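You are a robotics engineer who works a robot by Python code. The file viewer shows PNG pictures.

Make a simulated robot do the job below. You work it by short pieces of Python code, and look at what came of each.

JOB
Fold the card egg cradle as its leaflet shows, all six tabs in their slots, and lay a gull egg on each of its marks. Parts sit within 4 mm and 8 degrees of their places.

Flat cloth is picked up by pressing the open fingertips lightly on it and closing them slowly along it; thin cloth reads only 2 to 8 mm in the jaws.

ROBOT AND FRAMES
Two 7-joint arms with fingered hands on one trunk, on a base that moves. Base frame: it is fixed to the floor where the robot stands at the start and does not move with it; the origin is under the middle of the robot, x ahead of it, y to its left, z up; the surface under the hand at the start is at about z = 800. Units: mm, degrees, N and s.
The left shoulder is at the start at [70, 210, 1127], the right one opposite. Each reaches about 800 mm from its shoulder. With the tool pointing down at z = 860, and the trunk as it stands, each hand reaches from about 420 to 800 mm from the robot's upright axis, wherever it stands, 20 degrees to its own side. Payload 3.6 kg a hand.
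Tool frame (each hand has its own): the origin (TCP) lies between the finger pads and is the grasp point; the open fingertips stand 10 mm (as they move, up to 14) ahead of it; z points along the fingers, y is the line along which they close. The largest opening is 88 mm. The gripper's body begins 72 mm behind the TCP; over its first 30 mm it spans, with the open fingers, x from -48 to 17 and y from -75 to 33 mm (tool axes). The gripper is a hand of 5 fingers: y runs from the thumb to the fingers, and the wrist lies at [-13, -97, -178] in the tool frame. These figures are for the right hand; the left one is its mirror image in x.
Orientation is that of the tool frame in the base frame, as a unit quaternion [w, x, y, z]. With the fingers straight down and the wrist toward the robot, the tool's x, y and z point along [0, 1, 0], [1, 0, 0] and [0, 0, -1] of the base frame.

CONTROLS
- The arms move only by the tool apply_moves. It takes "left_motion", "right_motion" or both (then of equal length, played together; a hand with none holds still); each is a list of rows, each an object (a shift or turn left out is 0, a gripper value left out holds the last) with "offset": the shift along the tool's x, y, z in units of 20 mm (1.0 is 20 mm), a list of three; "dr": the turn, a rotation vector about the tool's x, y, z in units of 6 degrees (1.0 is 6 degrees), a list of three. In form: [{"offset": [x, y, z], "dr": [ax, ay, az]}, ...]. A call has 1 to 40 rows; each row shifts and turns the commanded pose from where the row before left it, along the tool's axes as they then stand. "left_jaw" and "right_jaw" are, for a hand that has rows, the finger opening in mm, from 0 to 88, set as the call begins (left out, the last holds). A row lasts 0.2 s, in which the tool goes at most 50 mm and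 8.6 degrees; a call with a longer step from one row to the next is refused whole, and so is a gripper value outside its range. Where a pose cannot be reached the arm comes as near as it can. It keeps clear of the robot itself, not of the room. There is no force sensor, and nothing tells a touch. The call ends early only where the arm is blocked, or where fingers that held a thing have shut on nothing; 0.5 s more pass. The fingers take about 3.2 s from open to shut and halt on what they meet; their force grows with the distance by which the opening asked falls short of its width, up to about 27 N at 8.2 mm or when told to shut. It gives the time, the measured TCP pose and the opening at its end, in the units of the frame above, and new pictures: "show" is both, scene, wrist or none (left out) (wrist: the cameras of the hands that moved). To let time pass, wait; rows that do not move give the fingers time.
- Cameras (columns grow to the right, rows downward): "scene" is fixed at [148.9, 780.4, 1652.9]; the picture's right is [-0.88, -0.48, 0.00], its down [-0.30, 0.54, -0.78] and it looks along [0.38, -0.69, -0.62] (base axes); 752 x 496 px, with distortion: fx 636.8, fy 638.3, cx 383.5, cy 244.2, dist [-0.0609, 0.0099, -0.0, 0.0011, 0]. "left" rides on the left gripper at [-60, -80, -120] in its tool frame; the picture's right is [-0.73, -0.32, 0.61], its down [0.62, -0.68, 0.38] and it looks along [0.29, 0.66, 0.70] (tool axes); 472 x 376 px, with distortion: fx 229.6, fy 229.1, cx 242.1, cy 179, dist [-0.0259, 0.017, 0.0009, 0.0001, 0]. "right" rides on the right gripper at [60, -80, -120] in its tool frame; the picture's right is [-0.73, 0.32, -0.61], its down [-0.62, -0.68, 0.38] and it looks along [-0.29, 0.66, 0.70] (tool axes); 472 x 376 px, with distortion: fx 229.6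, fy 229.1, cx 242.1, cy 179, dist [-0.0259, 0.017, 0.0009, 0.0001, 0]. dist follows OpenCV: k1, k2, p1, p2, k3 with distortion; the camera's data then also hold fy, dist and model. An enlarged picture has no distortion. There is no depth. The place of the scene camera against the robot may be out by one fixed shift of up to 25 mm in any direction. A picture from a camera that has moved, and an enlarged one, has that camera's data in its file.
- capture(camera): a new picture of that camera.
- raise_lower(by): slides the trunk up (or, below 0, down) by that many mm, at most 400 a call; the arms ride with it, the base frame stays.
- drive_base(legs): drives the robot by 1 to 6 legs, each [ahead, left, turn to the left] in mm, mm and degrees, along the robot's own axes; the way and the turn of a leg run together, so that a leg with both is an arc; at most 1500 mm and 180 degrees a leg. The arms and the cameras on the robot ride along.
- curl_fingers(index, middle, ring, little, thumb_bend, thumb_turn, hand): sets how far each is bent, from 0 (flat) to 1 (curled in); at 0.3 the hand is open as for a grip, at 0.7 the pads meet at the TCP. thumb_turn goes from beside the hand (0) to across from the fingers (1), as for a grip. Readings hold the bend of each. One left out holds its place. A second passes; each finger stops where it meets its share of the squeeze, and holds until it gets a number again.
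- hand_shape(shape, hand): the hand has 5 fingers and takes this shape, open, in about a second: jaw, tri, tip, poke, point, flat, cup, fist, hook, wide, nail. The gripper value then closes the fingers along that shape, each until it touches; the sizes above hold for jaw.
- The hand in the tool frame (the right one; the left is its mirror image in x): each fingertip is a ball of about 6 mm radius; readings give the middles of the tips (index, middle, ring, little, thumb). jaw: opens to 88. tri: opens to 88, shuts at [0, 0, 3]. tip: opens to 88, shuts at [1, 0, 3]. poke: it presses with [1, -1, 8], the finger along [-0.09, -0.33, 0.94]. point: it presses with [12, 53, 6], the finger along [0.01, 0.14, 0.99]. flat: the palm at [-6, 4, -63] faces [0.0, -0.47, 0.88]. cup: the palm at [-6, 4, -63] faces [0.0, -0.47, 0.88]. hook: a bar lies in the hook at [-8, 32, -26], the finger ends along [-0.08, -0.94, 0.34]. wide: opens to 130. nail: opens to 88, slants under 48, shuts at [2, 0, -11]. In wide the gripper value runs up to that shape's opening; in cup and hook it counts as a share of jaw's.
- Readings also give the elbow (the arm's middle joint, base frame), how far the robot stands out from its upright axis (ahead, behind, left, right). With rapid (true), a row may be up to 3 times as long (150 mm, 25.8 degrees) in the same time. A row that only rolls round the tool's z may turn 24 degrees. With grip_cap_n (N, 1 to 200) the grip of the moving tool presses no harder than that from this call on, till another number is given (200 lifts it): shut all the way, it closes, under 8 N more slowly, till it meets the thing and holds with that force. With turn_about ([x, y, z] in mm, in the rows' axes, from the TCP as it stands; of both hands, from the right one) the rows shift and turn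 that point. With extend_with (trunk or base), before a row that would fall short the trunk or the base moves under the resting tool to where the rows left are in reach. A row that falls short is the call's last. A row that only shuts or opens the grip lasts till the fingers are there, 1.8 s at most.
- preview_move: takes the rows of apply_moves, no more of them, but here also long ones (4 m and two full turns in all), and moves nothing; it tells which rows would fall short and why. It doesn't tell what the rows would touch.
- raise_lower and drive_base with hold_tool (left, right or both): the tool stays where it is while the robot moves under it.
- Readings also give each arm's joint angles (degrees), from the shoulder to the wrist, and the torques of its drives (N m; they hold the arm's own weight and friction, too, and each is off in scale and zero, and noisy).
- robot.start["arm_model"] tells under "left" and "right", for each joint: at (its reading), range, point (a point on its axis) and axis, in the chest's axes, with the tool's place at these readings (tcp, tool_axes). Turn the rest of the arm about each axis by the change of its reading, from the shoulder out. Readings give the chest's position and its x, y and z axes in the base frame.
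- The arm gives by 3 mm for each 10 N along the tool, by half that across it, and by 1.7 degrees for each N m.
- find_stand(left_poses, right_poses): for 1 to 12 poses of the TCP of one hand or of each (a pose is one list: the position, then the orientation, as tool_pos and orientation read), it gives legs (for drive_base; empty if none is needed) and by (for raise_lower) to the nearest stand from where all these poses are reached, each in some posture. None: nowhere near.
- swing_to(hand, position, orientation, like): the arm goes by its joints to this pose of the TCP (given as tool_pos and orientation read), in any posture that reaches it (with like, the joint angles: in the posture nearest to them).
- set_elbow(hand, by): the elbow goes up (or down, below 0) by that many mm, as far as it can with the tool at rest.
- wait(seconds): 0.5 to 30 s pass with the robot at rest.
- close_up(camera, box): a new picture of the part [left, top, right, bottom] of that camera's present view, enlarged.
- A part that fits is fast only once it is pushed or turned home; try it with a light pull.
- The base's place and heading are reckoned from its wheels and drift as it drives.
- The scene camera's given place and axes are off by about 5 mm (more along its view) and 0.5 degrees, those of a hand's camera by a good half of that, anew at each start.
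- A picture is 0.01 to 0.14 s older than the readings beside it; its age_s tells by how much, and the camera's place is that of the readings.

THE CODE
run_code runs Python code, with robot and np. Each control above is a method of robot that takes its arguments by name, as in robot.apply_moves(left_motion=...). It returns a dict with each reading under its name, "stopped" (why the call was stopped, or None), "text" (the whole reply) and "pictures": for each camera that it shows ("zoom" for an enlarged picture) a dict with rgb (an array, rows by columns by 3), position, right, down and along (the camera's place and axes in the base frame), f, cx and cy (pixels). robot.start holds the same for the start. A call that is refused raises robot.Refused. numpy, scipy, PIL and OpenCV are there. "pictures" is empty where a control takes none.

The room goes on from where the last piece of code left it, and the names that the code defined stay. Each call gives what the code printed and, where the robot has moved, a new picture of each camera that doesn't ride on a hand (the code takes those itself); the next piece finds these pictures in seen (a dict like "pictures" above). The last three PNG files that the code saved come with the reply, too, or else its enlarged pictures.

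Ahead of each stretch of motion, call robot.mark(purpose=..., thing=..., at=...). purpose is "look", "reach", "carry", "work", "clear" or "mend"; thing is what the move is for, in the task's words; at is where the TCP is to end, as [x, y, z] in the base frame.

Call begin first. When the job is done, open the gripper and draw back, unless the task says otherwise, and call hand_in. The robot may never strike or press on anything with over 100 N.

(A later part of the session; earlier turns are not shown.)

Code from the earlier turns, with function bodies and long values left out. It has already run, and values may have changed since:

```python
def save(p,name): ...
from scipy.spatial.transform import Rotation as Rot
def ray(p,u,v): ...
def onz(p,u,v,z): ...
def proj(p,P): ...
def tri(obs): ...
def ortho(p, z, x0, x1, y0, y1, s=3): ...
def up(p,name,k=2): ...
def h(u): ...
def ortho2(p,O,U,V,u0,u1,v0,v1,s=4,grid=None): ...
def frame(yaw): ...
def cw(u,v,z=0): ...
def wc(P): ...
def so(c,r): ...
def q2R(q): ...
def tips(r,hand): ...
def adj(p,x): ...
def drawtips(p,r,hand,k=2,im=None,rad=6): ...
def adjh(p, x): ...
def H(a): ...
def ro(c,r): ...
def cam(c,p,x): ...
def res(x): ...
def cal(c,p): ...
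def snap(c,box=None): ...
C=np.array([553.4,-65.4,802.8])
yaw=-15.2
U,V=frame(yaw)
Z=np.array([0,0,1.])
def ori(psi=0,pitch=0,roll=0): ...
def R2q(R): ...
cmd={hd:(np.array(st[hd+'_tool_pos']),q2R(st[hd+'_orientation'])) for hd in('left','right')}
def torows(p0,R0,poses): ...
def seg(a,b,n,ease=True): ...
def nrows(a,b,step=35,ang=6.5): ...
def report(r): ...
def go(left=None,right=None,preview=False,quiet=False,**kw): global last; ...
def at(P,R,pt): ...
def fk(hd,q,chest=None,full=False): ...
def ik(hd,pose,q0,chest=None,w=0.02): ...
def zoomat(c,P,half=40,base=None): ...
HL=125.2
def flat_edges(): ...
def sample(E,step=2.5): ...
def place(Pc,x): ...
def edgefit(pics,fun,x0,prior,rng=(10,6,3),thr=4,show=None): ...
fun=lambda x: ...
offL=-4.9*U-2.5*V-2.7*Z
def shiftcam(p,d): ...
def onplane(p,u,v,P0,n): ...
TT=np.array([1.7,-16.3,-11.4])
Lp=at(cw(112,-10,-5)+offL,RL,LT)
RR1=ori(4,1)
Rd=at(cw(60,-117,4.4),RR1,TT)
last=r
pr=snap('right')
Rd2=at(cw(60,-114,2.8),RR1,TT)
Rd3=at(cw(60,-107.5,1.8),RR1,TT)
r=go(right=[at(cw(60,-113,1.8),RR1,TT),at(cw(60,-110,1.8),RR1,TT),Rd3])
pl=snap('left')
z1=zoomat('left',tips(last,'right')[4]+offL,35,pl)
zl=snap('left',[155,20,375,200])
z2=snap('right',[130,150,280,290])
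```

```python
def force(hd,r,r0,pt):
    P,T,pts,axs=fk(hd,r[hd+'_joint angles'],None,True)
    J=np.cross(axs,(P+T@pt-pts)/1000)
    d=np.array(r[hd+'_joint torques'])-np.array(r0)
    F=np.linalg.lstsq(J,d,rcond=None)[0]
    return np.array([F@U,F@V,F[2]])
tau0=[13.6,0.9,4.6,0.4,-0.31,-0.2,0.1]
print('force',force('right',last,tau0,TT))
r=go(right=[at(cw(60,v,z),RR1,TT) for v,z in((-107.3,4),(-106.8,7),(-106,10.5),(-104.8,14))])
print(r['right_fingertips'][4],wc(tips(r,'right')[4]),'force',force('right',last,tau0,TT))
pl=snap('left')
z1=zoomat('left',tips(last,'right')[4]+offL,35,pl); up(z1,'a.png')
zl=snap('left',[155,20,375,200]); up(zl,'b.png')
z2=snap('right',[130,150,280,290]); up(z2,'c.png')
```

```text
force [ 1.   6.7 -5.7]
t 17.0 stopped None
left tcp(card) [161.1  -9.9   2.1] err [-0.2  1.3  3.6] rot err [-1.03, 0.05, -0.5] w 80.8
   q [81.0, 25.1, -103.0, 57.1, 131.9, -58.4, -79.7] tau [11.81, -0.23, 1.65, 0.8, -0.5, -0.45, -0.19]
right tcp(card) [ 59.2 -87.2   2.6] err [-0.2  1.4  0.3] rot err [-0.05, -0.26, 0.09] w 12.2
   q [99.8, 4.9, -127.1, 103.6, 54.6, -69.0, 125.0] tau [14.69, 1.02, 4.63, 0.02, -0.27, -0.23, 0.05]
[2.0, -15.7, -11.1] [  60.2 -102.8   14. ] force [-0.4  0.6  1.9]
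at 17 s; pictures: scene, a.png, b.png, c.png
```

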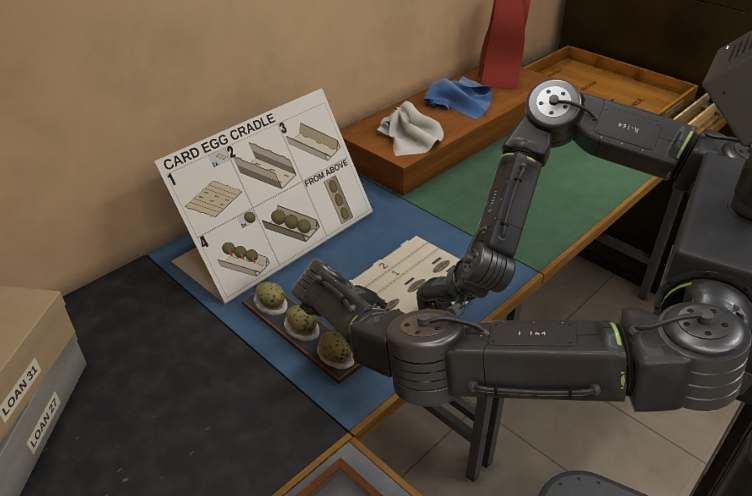

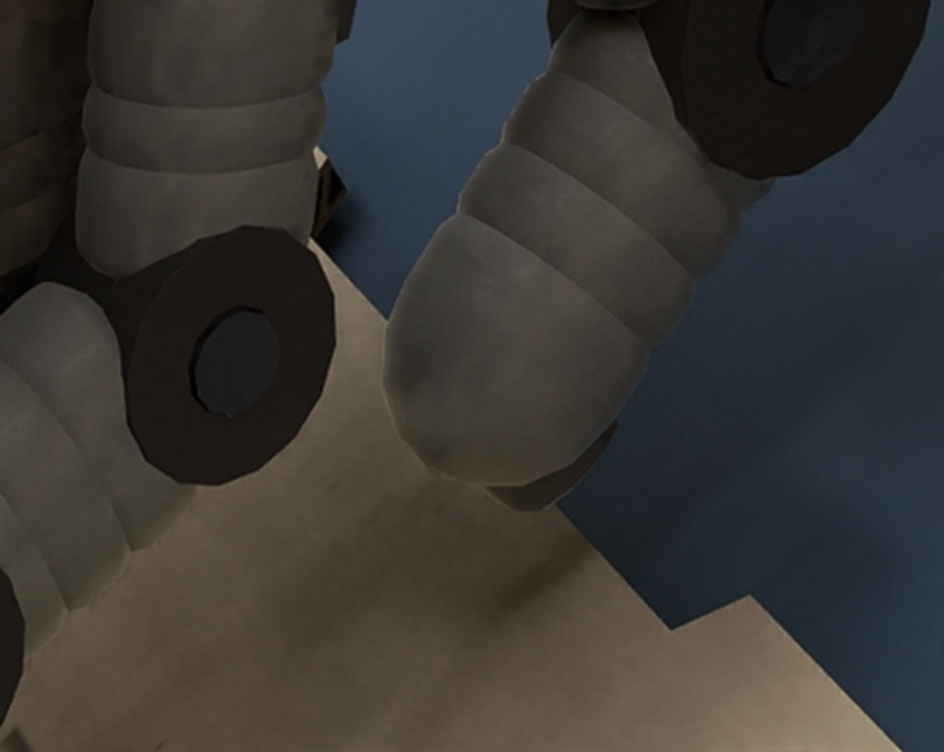

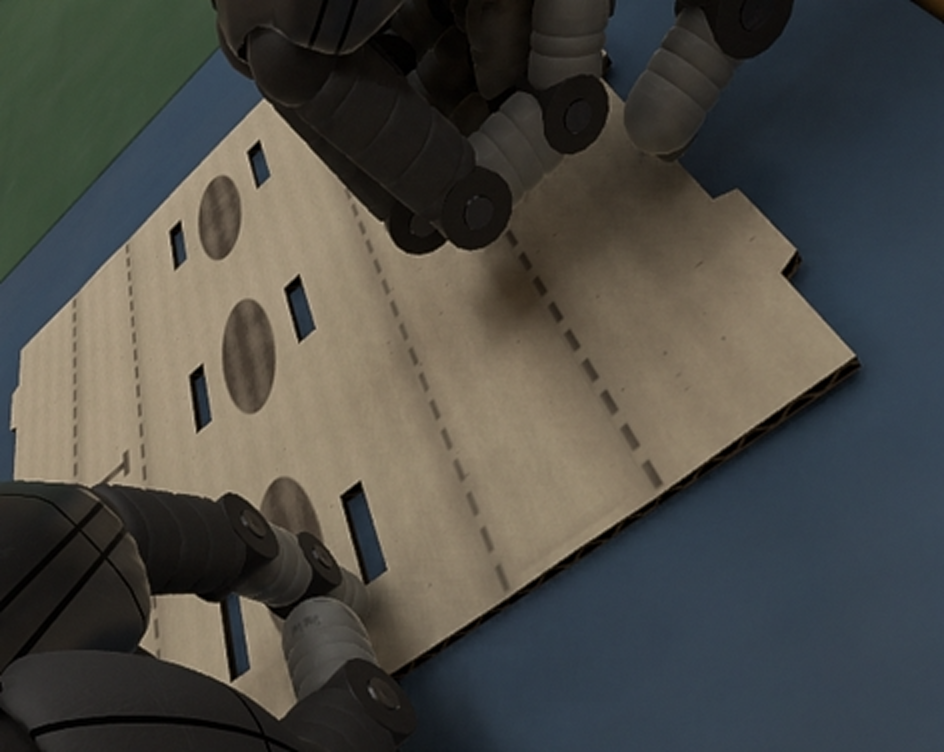

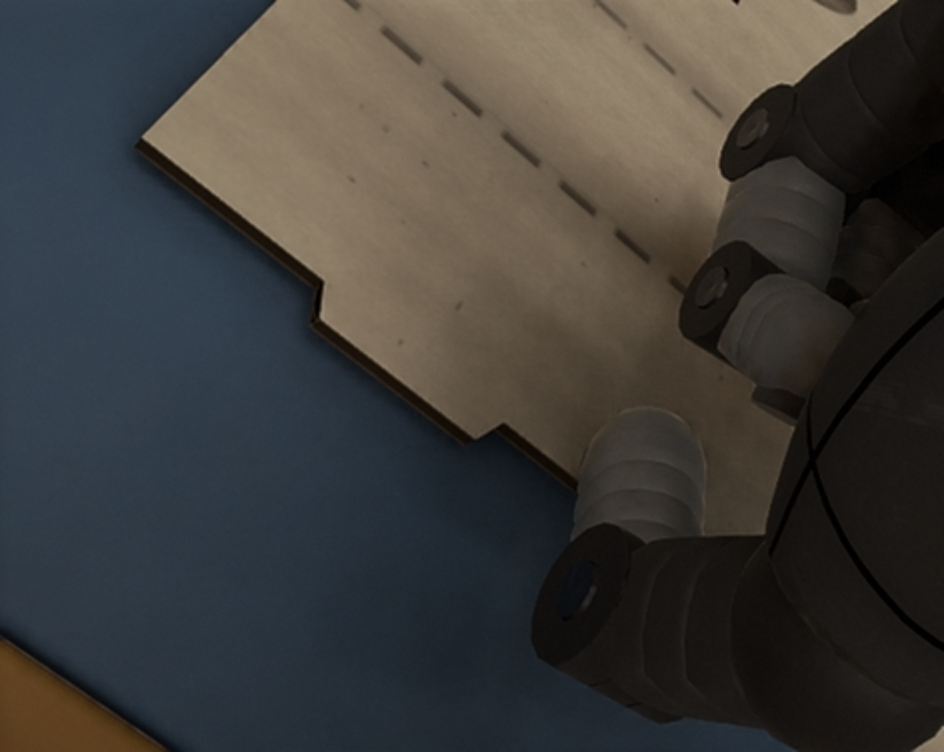

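```python
AV=41.5; LA=30.5; LB=35.0; HZ=-1.3
def wingpt(sg,t1,t2,panel,u,d,off):
    """panel 1 wall /2 flap; d along the panel from its hinge; off along the printed face's normal from the hinge plane"""
    a=np.radians(t1);b=np.radians(t1+t2)
    if panel==1: s=-d*np.cos(a)+off*np.sin(a); z=d*np.sin(a)+off*np.cos(a)
    else: s=-LA*np.cos(a)-d*np.cos(b)+off*np.sin(b); z=LA*np.sin(a)+d*np.sin(b)+off*np.cos(b)
    return np.stack(np.broadcast_arrays(u,sg*(AV-s),z+HZ),-1).astype(float)
Pb,Tb=sample(flat_edges()+[((HL,-38,0),(HL,38,0)),((-HL,-38,0),(-HL,38,0))])
def wing_samples(off):
    W1=sample([((HL,3,off),(HL,28,off)),((-HL,3,off),(-HL,28,off))])
    W2=sample([((HL,3,off),(HL,33,off)),((-HL,3,off),(-HL,33,off))]+[((a,LB,off),(b,LB,off)) for a,b in((-123,-103),(-73,-15),(15,73),(103,123))])
    return W1,W2
def modelfun(offs={1:1.3,-1:1.3}):
    S={sg:wing_samples(o) for sg,o in offs.items()}
    def fun(x):
        A=[Pb];B=[Pb+Tb]
        for sg in S:
            t=x[4:6] if sg==-1 else x[6:8]
            for pn,(P,T) in zip((1,2),S[sg]):
                A.append(wingpt(sg,*t,pn,*P.T));B.append(wingpt(sg,*t,pn,*(P+T).T))
        return place(np.vstack(A),x),place(np.vstack(B),x)
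    return fun
zs=snap('scene',[340,225,500,330])
zr=snap('right',[120,85,375,365])
mf=modelfun()
pri=[10,10,3,5,20,20,20,20]
print(edgefit([zs],mf,[0,8,0,4,0,0,0,0],pri,rng=(16,10,6,3),show=['a.png']))
print(edgefit([zl],mf,[-4,7,-1,4,0,0,0,0],pri,rng=(16,10,6,3),show=['b.png']))
print(edgefit([zr],mf,[0,8,0,4,0,0,0,0],pri,rng=(16,10,6,3),show=['c.png']))
```

```text
(array([  4.5,   7.1,   4.9,   1.7,  -5.1,  -6.9,   0.8, -13.6]), 0.32668417786405624, 215)
(array([-3.7,  2.3, -2.2,  1.5,  0.5,  2.5, -0.5,  0. ]), 0.1989298040084036, 262)
(array([ -0.2,   4. ,   4. ,   1.6,  -5.3,   8.1,  16.1, -34.5]), 0.1981621971860273, 198)
at 17 s; pictures: a.png, b.png, c.png
```

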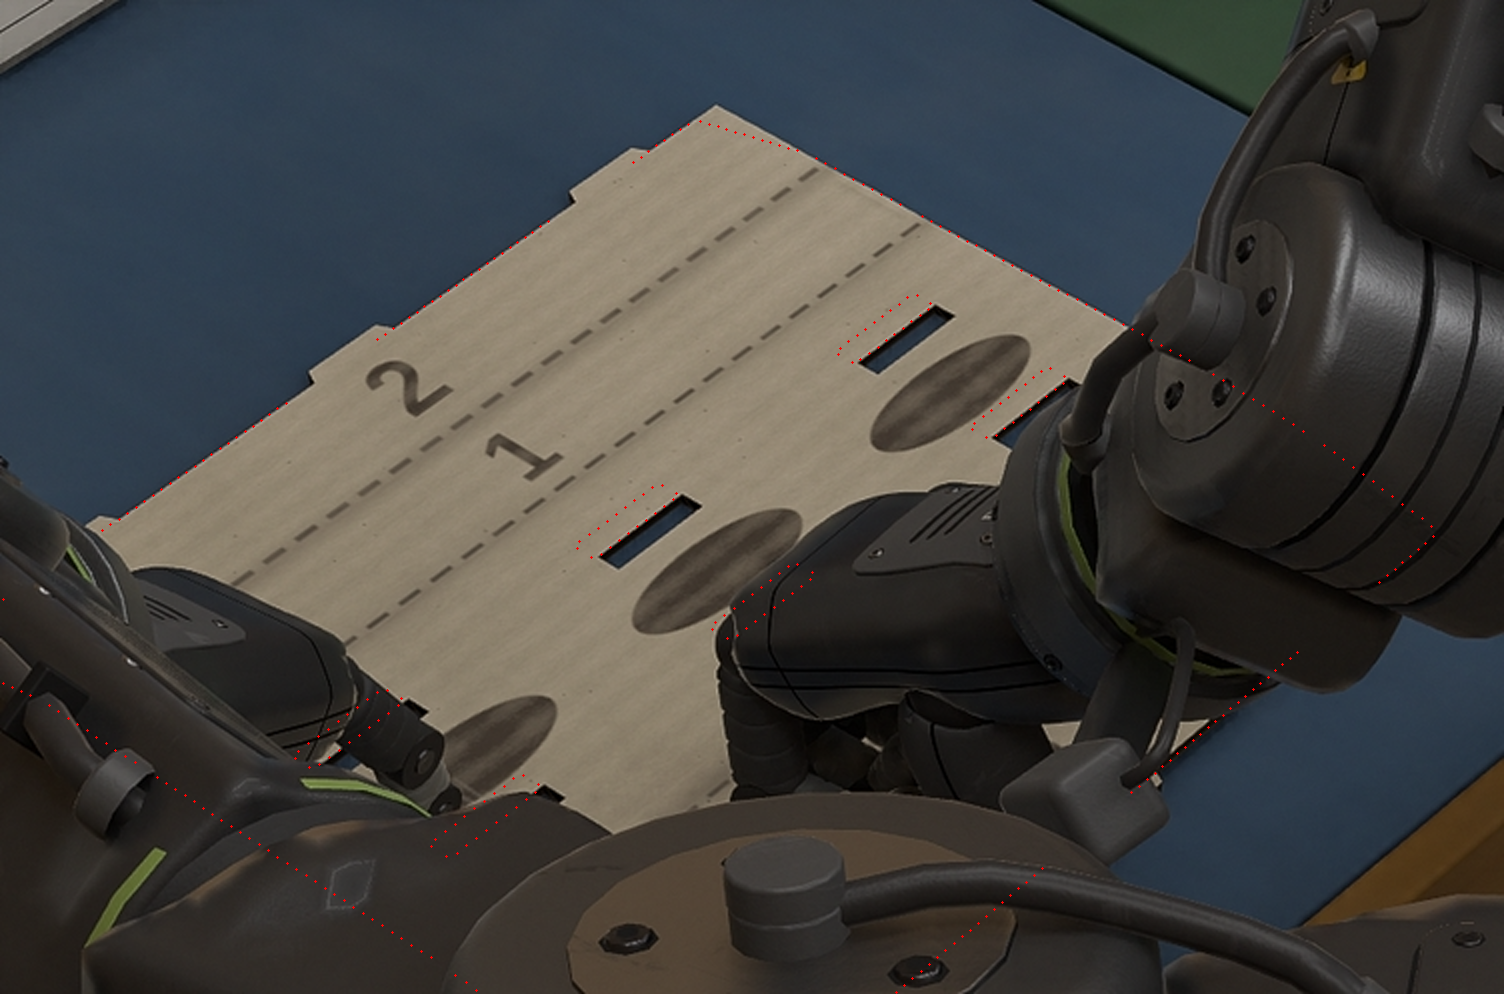

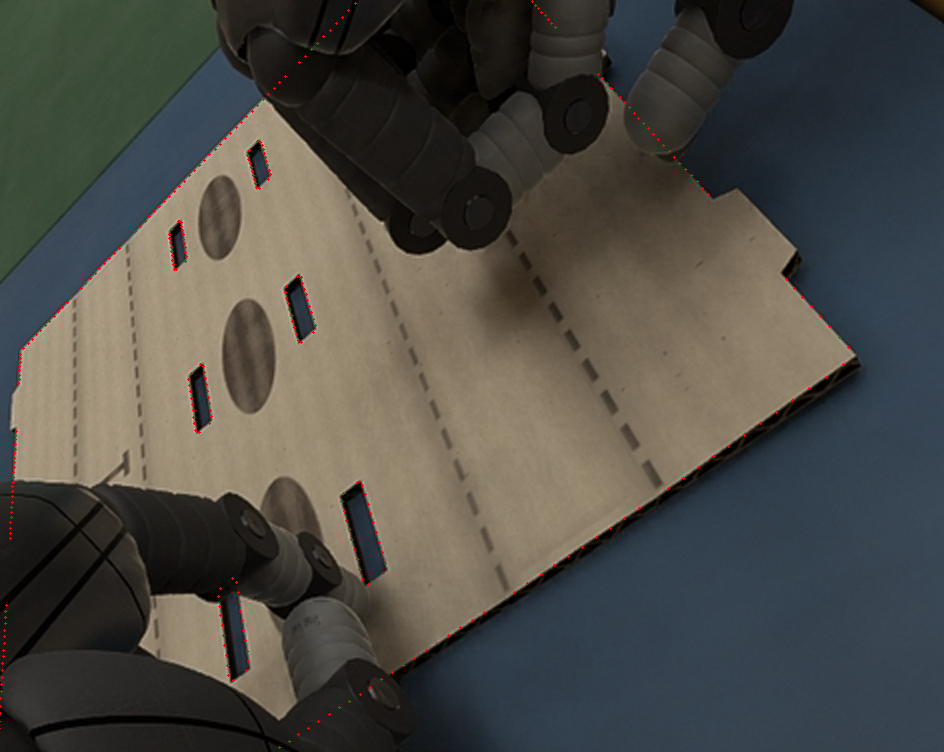

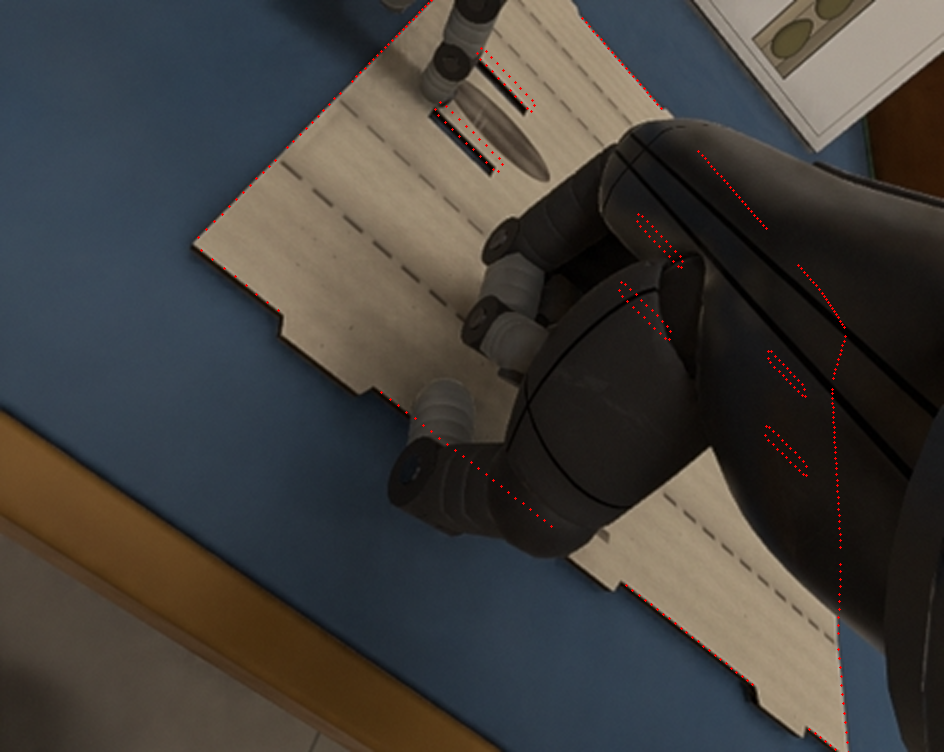

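```python
print(edgefit([zs],mf,[0,4.5,0,1.7,0.5,2.5,0,0],[10,10,.1,5,.1,.1,5,5],rng=(8,5,3)))
print(edgefit([zr],mf,[0,4.5,0,1.7,0.5,2.5,0,0],[10,10,3,5,20,20,.1,.1],rng=(6,4,2),show=['a.png']))
z3=snap('left',[270,80,375,165]);up(z3,'b.png')
z4=snap('right',[255,280,365,368]);up(z4,'c.png')
```

```text
(array([-0.6,  4.7,  0. ,  1.7,  0.4,  2.5,  0.2, -0.6]), 0.21291920223151148, 227)
(array([-0. ,  4.1,  0.4,  1.6,  1.7,  1. , -0.2, -0. ]), 0.021123180759913415, 188)
at 17 s; pictures: a.png, b.png, c.png
```

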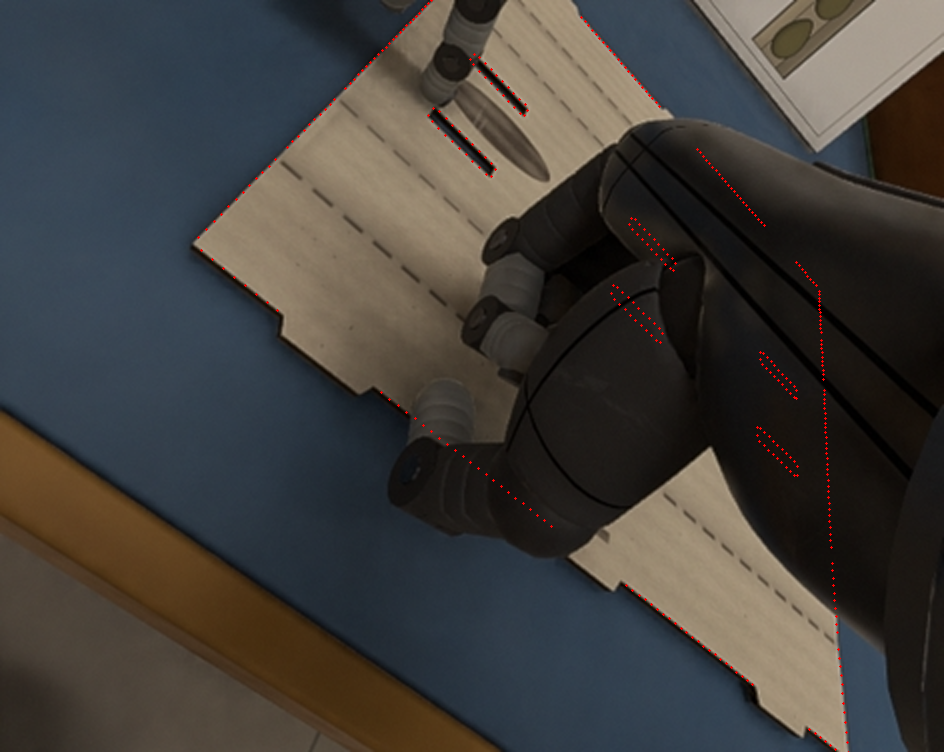

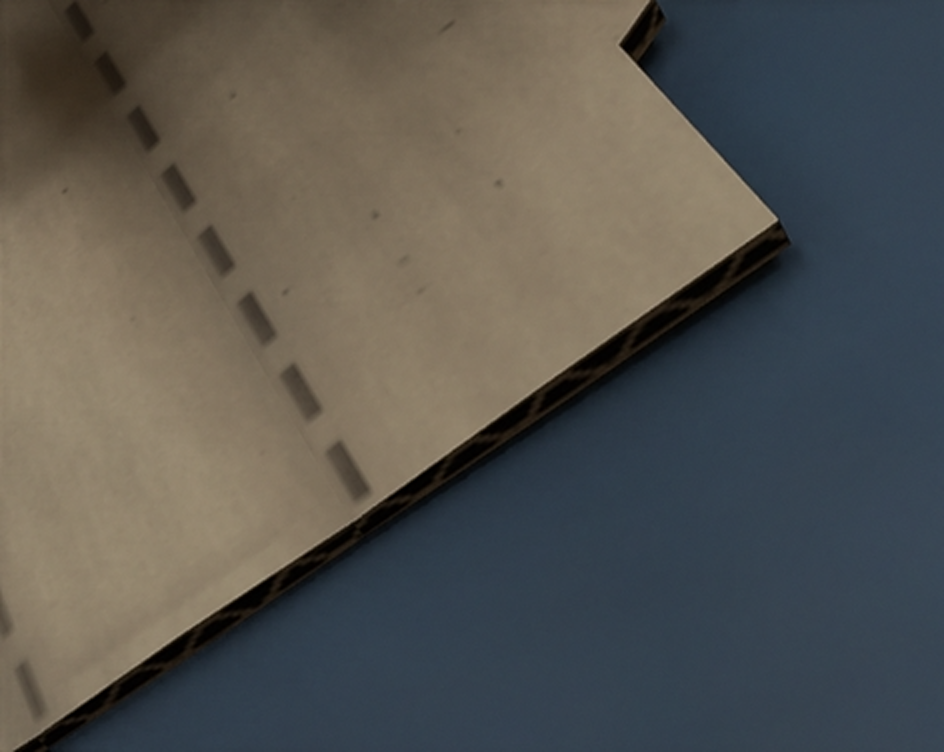

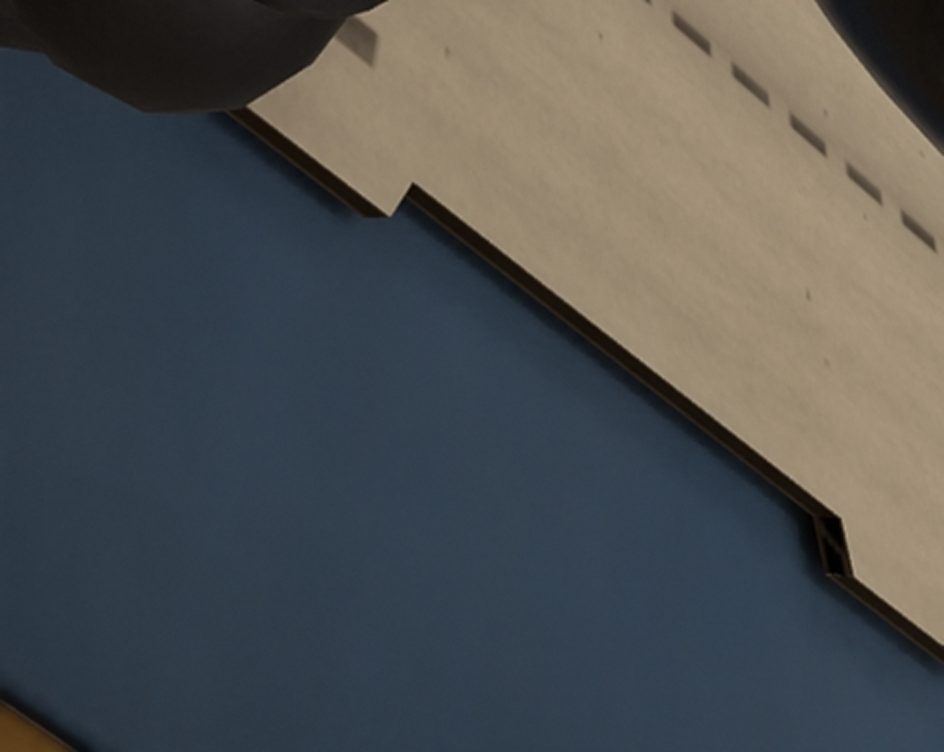

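```python
def setcard(x):
    global C,U,V,yaw
    C=C+x[0]*U+x[1]*V+x[2]*Z; yaw+=x[3]; U,V=frame(yaw)
setcard([0,4.1,0.4,1.6]); offL=-3.9*U-1.9*V-2.6*Z
def ball_edge(sg,t1,t2,u,beta,pre=0,rad=5.7):
    """ball centre touching the flap's edge; beta: angle of the contact normal above the outward horizontal"""
    ph=t1+t2
    off=np.clip(1.3-6*np.radians(ph-10),-1.3,1.3)
    K=wingpt(sg,t1,t2,2,u,LB,off)
    b=np.radians(beta); c=K+rad*np.array([0,sg*np.cos(b),np.sin(b)])
    d=np.array([u,sg*AV,HZ])-K; return c+pre*d/np.linalg.norm(d)
TT=np.array([1.9,-16.0,-11.3])
RR1=cmd['right'][1]
print(wc(cmd['right'][0]+RR1.apply(TT)))
path=[(62,-112,12),(62,-116,7),(62,-115.5,3.0),(62,-113,2.6),(62,-110.3,2.6)]
for t1 in(3.5,6,9,13,18,24):
    t2=0.7*t1; path.append(ball_edge(-1,t1,t2,62,np.clip(t1+t2,10,35),2.3))
print(np.array(path))
robot.mark(purpose='mend',thing='near edge of the card (it slipped off the nail)',at=at(cw(*path[4]),RR1,TT)[0].tolist())
r=go(right=[at(cw(*p),RR1,TT) for p in path[:5]])
print(r['right_fingertips'][4],wc(tips(r,'right')[4]),'force',force('right',last,tau0,TT))
pl=snap('left')
z1=zoomat('left',tips(last,'right')[4]+offL,35,pl); up(z1,'a.png')
```

```text
[  63.2 -106.9   13.5]
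[[  62.  -112.    12. ]
 [  62.  -116.     7. ]
 [  62.  -115.5    3. ]
 [  62.  -113.     2.6]
 [  62.  -110.3    2.6]
 [  62.  -109.9    6.2]
 [  62.  -109.4   10. ]
 [  62.  -108.4   14.4]
 [  62.  -106.7   20.2]
 [  62.  -103.9   27.2]
 [  62.   -99.4   35. ]]
t 18.4 stopped None
left tcp(card) [161.4  -9.5   2. ] err [-0.3  1.3  3.9] rot err [-1.03, 0.05, -0.5] w 0.1
   q [81.2, 25.2, -103.0, 57.3, 131.8, -58.3, -79.5] tau [11.36, -0.75, 1.37, 0.43, -0.6, -0.65, -0.19]
right tcp(card) [ 60.1 -95.2  -6.2] err [-0.7 -0.7  2.8] rot err [-0.12, -0.17, 0.09] w 12.1
   q [99.2, 4.1, -128.3, 103.6, 53.7, -68.5, 126.7] tau [13.68, 0.57, 4.57, -0.11, -0.42, -0.29, 0.12]
[2.6, -15.2, -12.5] [  62.1 -110.3    6.5] force [ 1.4  1.2 -1.2]
at 18 s; pictures: scene, a.png
```

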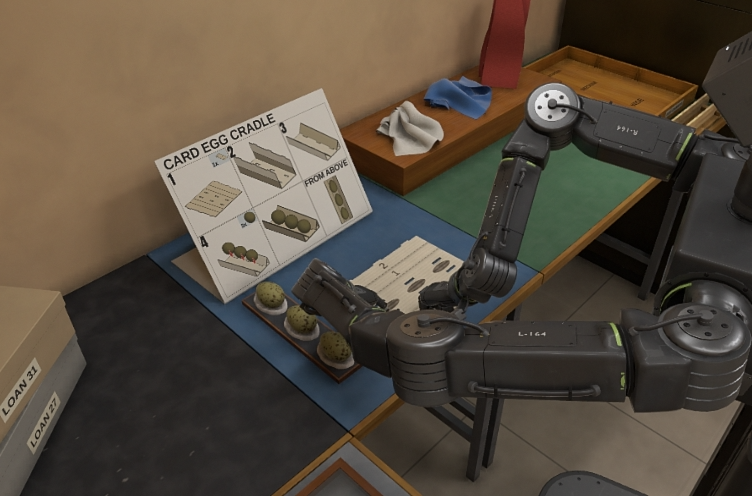

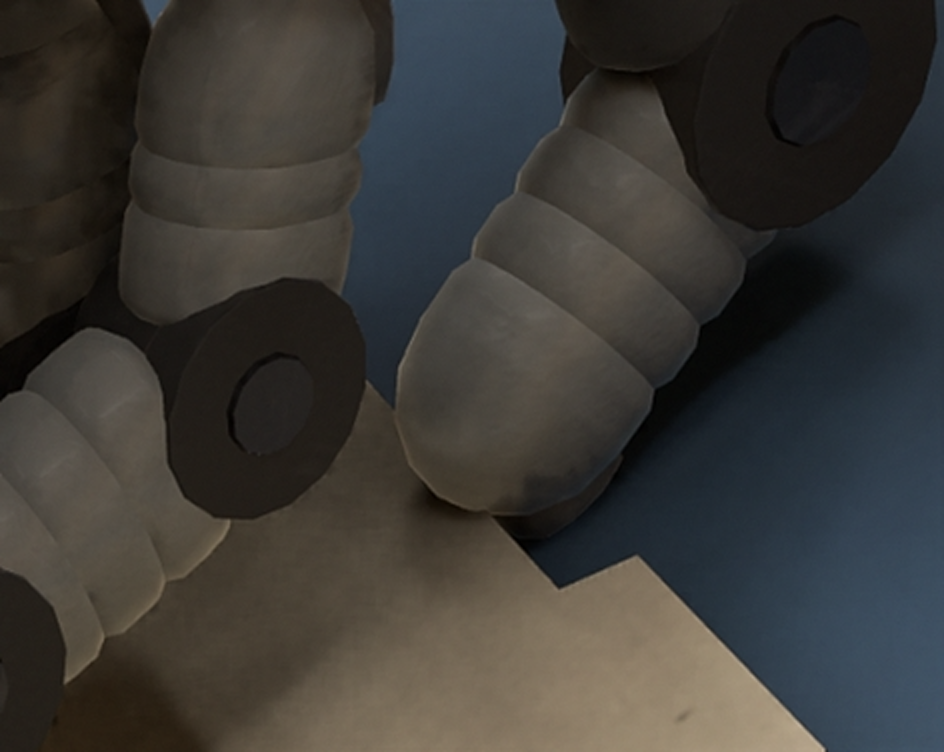

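```python
zl=snap('left',[155,20,375,200]); zr=snap('right',[120,85,375,365])
xr=edgefit([zr],mf,[0,0,0,0,1,1,0,0],[10,10,3,5,20,20,.1,.1],rng=(6,4,2),show=['a.png']);print(xr)
xl=edgefit([zl],mf,[-3.9,-1.9,-2.6,0,1,1,0,0],[10,10,3,5,20,20,.1,.1],rng=(6,4,2),show=['b.png']);print(xl)
z2=snap('right',[195,180,285,270]); up(z2,'c.png')
```

```text
(array([ 0.5,  1.5,  1.4,  0.1,  0.3,  1.7, -0. , -0. ]), 0.056788096603259335, 220)
(array([-3.6, -2. , -2.6, -0.1,  0.5,  1.6, -0.4, -0. ]), 0.24090243913614817, 254)
at 18 s; pictures: a.png, b.png, c.png
```

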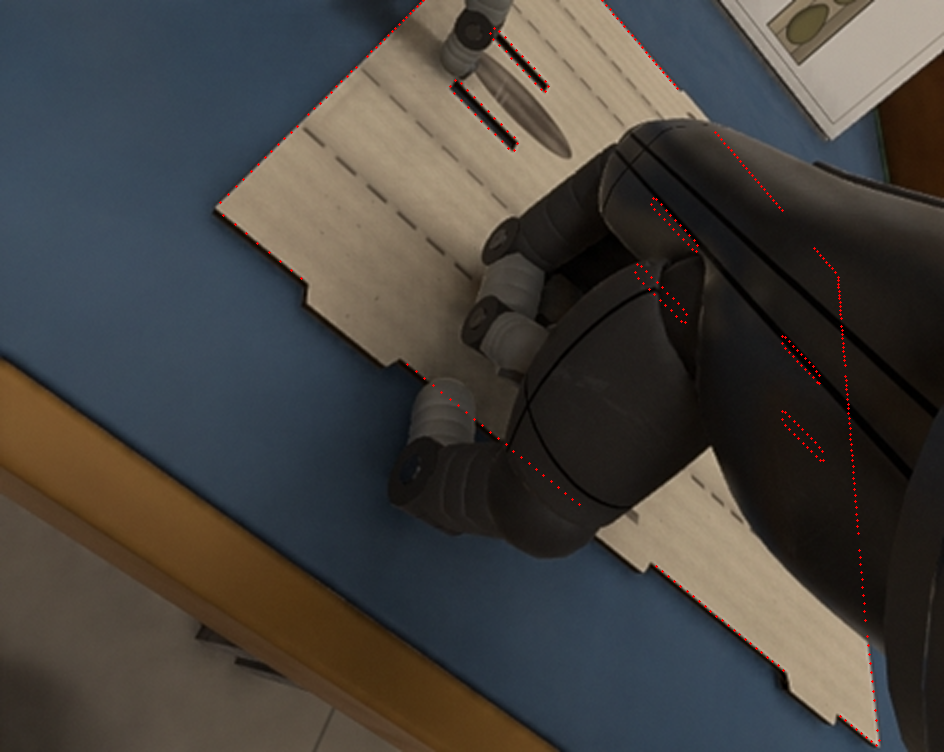

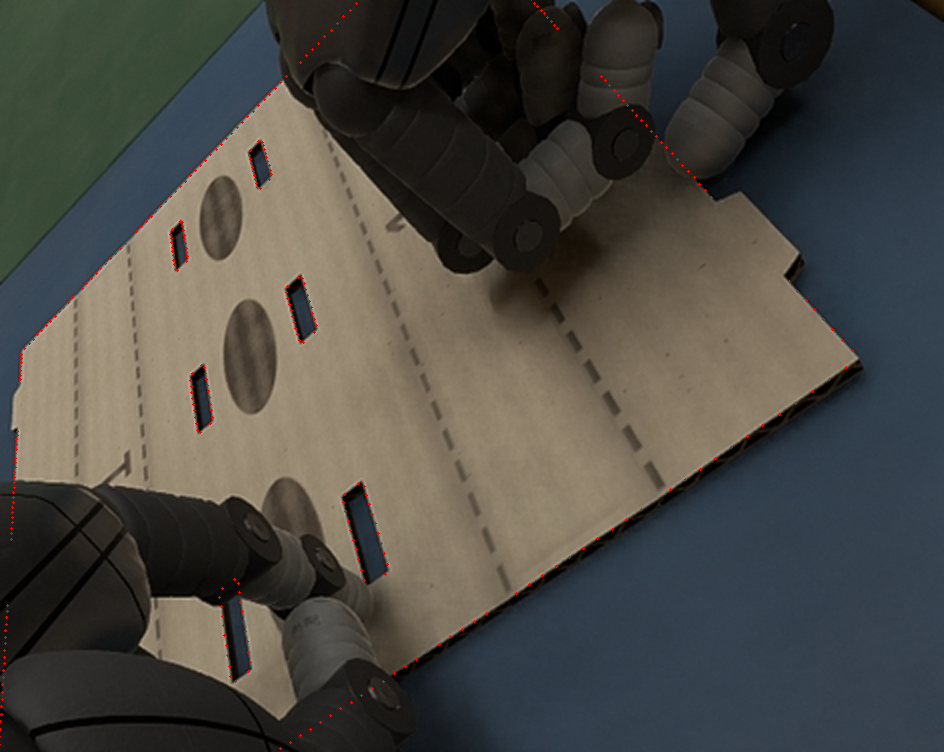

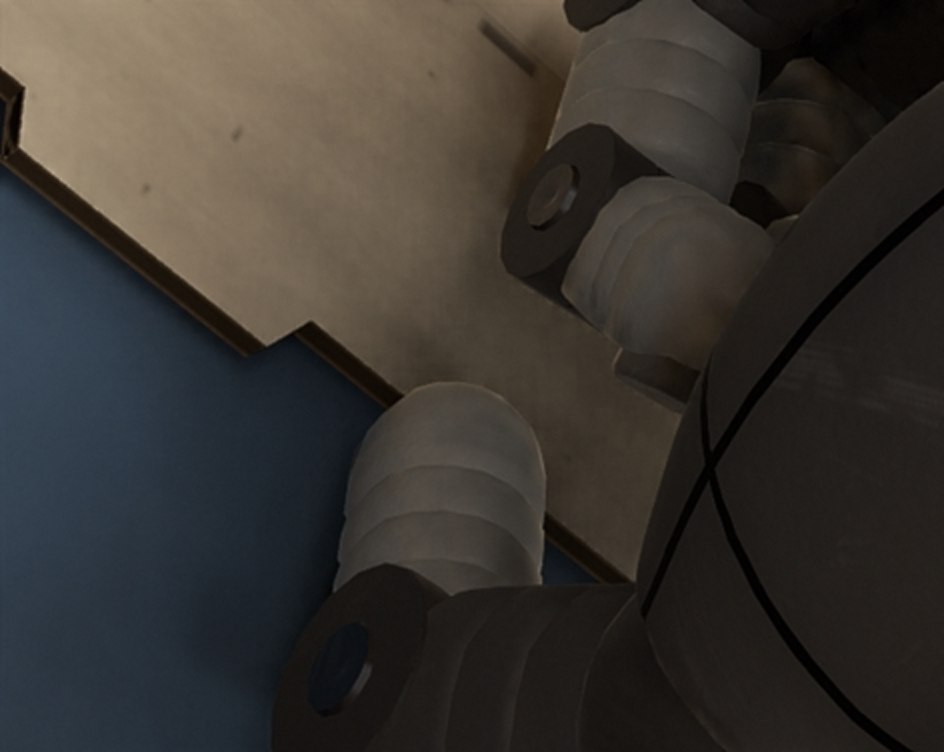

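```python
def incard(P,x):
    R=Rot.from_rotvec(np.radians([0,0,x[3]]))
    d=R.inv().apply(np.array(P)-(C+x[0]*U+x[1]*V+x[2]*Z)); return np.stack([d@U,d@V,d[...,2]],-1)
def cardcam(p,x):
    q=dict(p); q['position']=incard(p['position'],x)
    for k in('right','down','along'): q[k]=incard(np.array(p['position'])+np.array(p[k]),x)-q['position']
    return q
cl=cardcam(z1,xl[0]);cr=cardcam(z2,xr[0])
hub,e=tri([(cl,*H((822,82))),(cr,*H((335,668)))]);print(hub,e)
ball,e=tri([(cl,*H((524,400))),(cr,*H((446,480)))]);print(ball,e)
Rm=q2R(last['right_orientation']);Pm=np.array(last['right_tool_pos'])
print(incard(Pm+Rm.apply([4.7,-34,-15.4]),xr[0]),incard(Pm+Rm.apply(TT),xr[0]))
print(onplane(cl,*H((530,538)),np.array([63,0,0]),np.array([1,0,0])), 128/2/cl['f']*np.linalg.norm(cl['position']-ball))
```

```text
[  66.4 -130.2   10.6] [0.15222921536123765, 0.15222921536123168]
[  61.4 -111.6    3.6] [0.20631587825477404, 0.20631587825476685]
[  63.2 -130.5    8.3] [  61.1 -112.5    3.9]
[  63.  -108.5   -3.5] 8.919886949136481
at 18 s; pictures: none, as the robot has not moved
```

```python
robot.mark(purpose='work',thing='near side of the card: fold it up along crease 1',at=cw(60,-15,62).tolist())
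pp=[(62,-109,2.6),(62,-108.2,3.5),(62,-107.9,6),(62,-107.5,9)]
Lp2=(cmd['left'][0]-1.5*Z,cmd['left'][1])
r=go(left=[Lp2]*4,right=[at(cw(*p),RR1,TT) for p in pp])
print('force',force('right',last,tau0,TT))
def measure(g,show=True,rng=(8,5,3,2),offs={1:1.3,-1:1.3},lbox=[155,20,375,200],rbox=[120,85,375,365],far=.1):
    global zl,zr,xl,xr
    mf=modelfun(offs)
    zl=snap('left',lbox); zr=snap('right',rbox)
    xl=edgefit([zl],mf,[-3.7,-1.9,-2.6,0]+list(g),[10,10,3,5,20,20,far,far],rng=rng,show=['a.png']);print('L',xl)
    xr=edgefit([zr],mf,[0,0,0,xl[0][3]]+list(xl[0][4:]),[3,3,3,2,20,20,far,far],rng=rng,show=['b.png']);print('R',xr)
    Rm=q2R(last['right_orientation']);Pm=np.array(last['right_tool_pos'])
    print('thumb',incard(Pm+Rm.apply(TT),xr[0]))
measure([4,3,0,0])
z1=zoomat('left',tips(last,'right')[4]+offL,35); up(z1,'c.png')
```

```text
t 19.6 stopped None
left tcp(card) [161.   -9.7   1.7] err [-0.7  1.1  5.1] rot err [-1.26, -0.06, -0.61] w 80.5
   q [80.9, 25.1, -102.8, 57.0, 132.0, -58.5, -79.8] tau [9.98, -0.69, 0.55, 0.33, -0.92, -0.62, -0.24]
right tcp(card) [ 60.3 -93.7  -2.3] err [-0.4 -2.   0.3] rot err [-0.19, -0.08, 0.08] w 12.8
   q [99.8, 4.6, -127.9, 103.8, 54.2, -68.5, 125.9] tau [15.72, 1.82, 4.86, -0.81, -0.58, -0.62, 0.07]
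force [-0.7  2.4  3.4]
L (array([-2.8, -1.7, -3.2,  0.2,  3.7,  2.4, -0.4, -0. ]), 0.23470454125275697, 256)
R (array([ 0. ,  1. ,  0.9,  0.2,  4.2,  1.7, -0.4, -0. ]), 0.024822044239567145, 187)
thumb [  62.  -110.3    8.3]
at 20 s; pictures: scene, a.png, b.png, c.png
```

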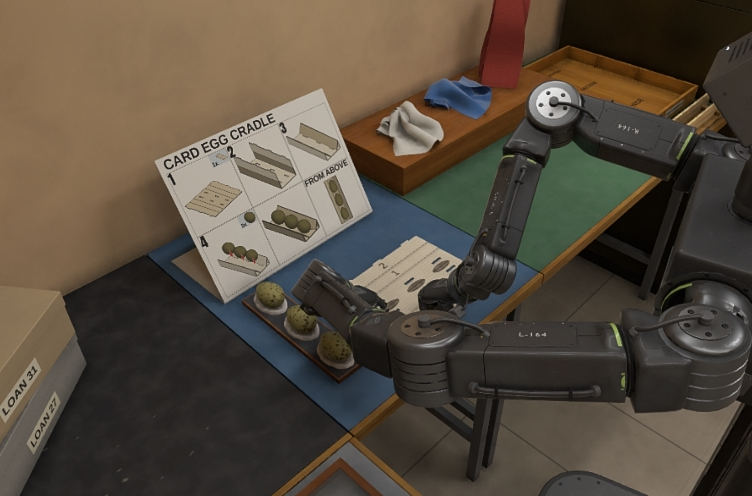

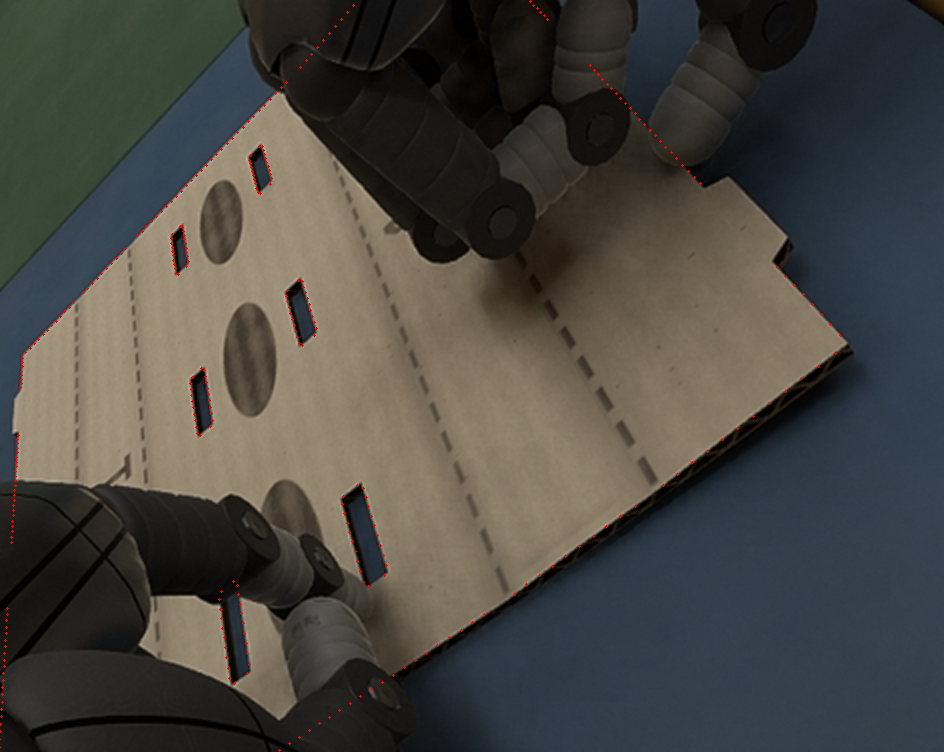

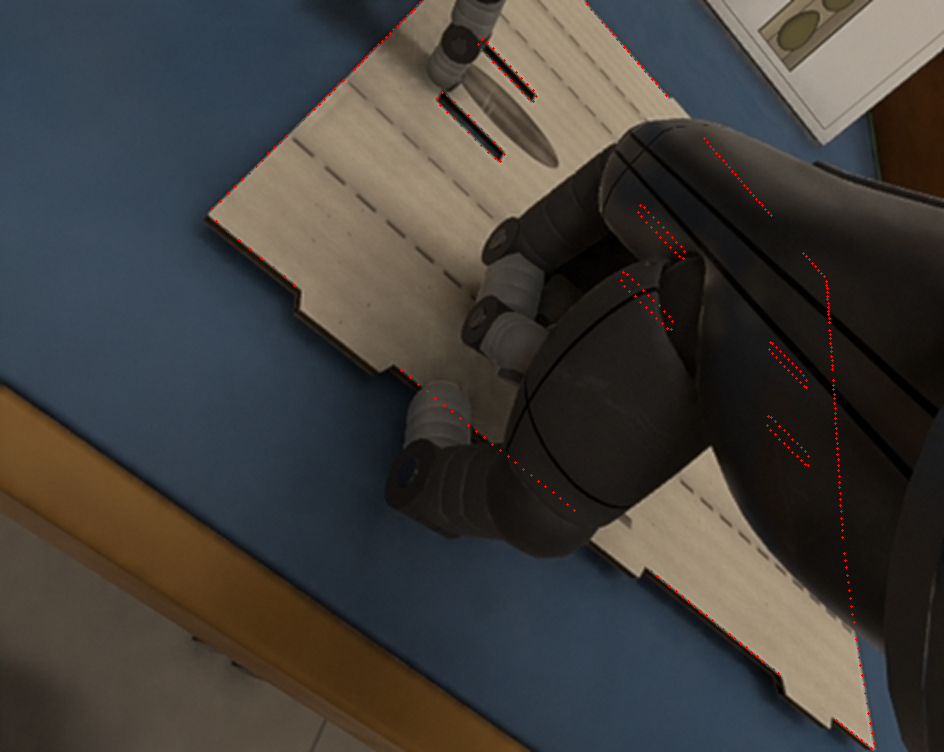

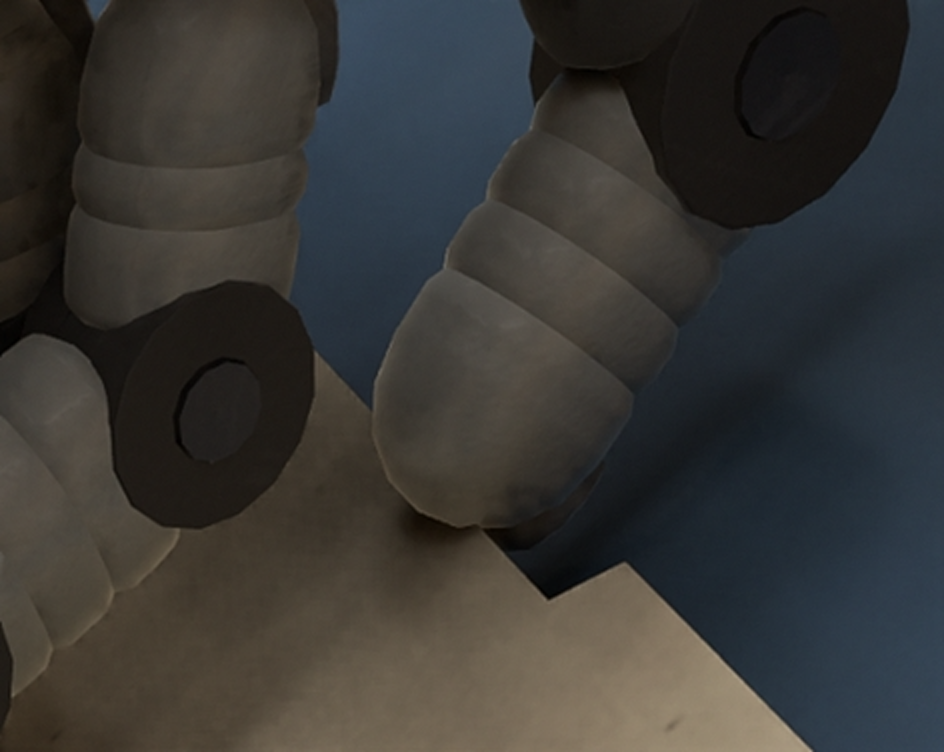

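```python
def ball_edge(sg,t1,t2,u,b0=20,rot=0,pre=0,rad=5.7):
    ph=t1+t2; rel=np.clip(ph-rot,b0,b0+25)
    off=1.3-2.6*(rel-b0)/25
    K=wingpt(sg,t1,t2,2,u,LB,off)
    b=np.radians(rel+rot); c=K+rad*np.array([0,sg*np.cos(b),np.sin(b)])
    d=np.array([u,sg*AV,HZ])-K; return c+pre*d/np.linalg.norm(d)
bias=np.array([0,1.5,1.0])
print(ball_edge(-1,4,2,62,pre=3)+bias)
pp=[ball_edge(-1,t1,0.7*t1,62,pre=3)+bias for t1 in(6.5,9.5,13,17,21,25)]
print(np.array(pp))
r=go(right=[at(cw(*p),RR1,TT) for p in pp])
print('force',force('right',last,tau0,TT))
measure([24,20,0,0],rng=(14,8,5,3,2),lbox=[155,0,375,180])
z1=zoomat('left',tips(last,'right')[4]+offL,35); up(z1,'c.png')
```

```text
[  62.  -107.5    8.4]
[[  62.  -106.8   12.6]
 [  62.  -105.8   16.9]
 [  62.  -104.2   21.9]
 [  62.  -101.9   27.4]
 [  62.   -99.1   32.7]
 [  62.   -95.8   37.7]]
t 21.4 stopped None
left tcp(card) [161.   -9.5   1.8] err [-0.8  1.3  5.2] rot err [-1.26, -0.06, -0.61] w 0.1
   q [80.9, 25.1, -102.8, 57.0, 132.0, -58.5, -79.8] tau [9.81, -0.92, 0.34, 0.45, -0.91, -0.75, -0.23]
right tcp(card) [ 58.7 -82.1  25.9] err [-2.  -2.1 -0.2] rot err [-0.21, -0.24, 0.09] w 14.2
   q [102.9, 6.6, -125.7, 104.4, 57.5, -68.7, 122.0] tau [16.8, 1.98, 5.44, -1.84, -1.0, -0.52, 0.17]
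force [1.  4.6 4.2]
L (array([-3.1,  0.4, -3.1,  1.2, 26.1,  9.3, -0.4, -0. ]), 0.23051640063763246, 250)
R (array([-0.9,  4.1,  0.8,  1.3, 27. ,  7.2, -0.2,  0. ]), 0.07245999484343751, 220)
thumb [  63.2 -100.7   36.6]
at 21 s; pictures: scene, a.png, b.png, c.png
```

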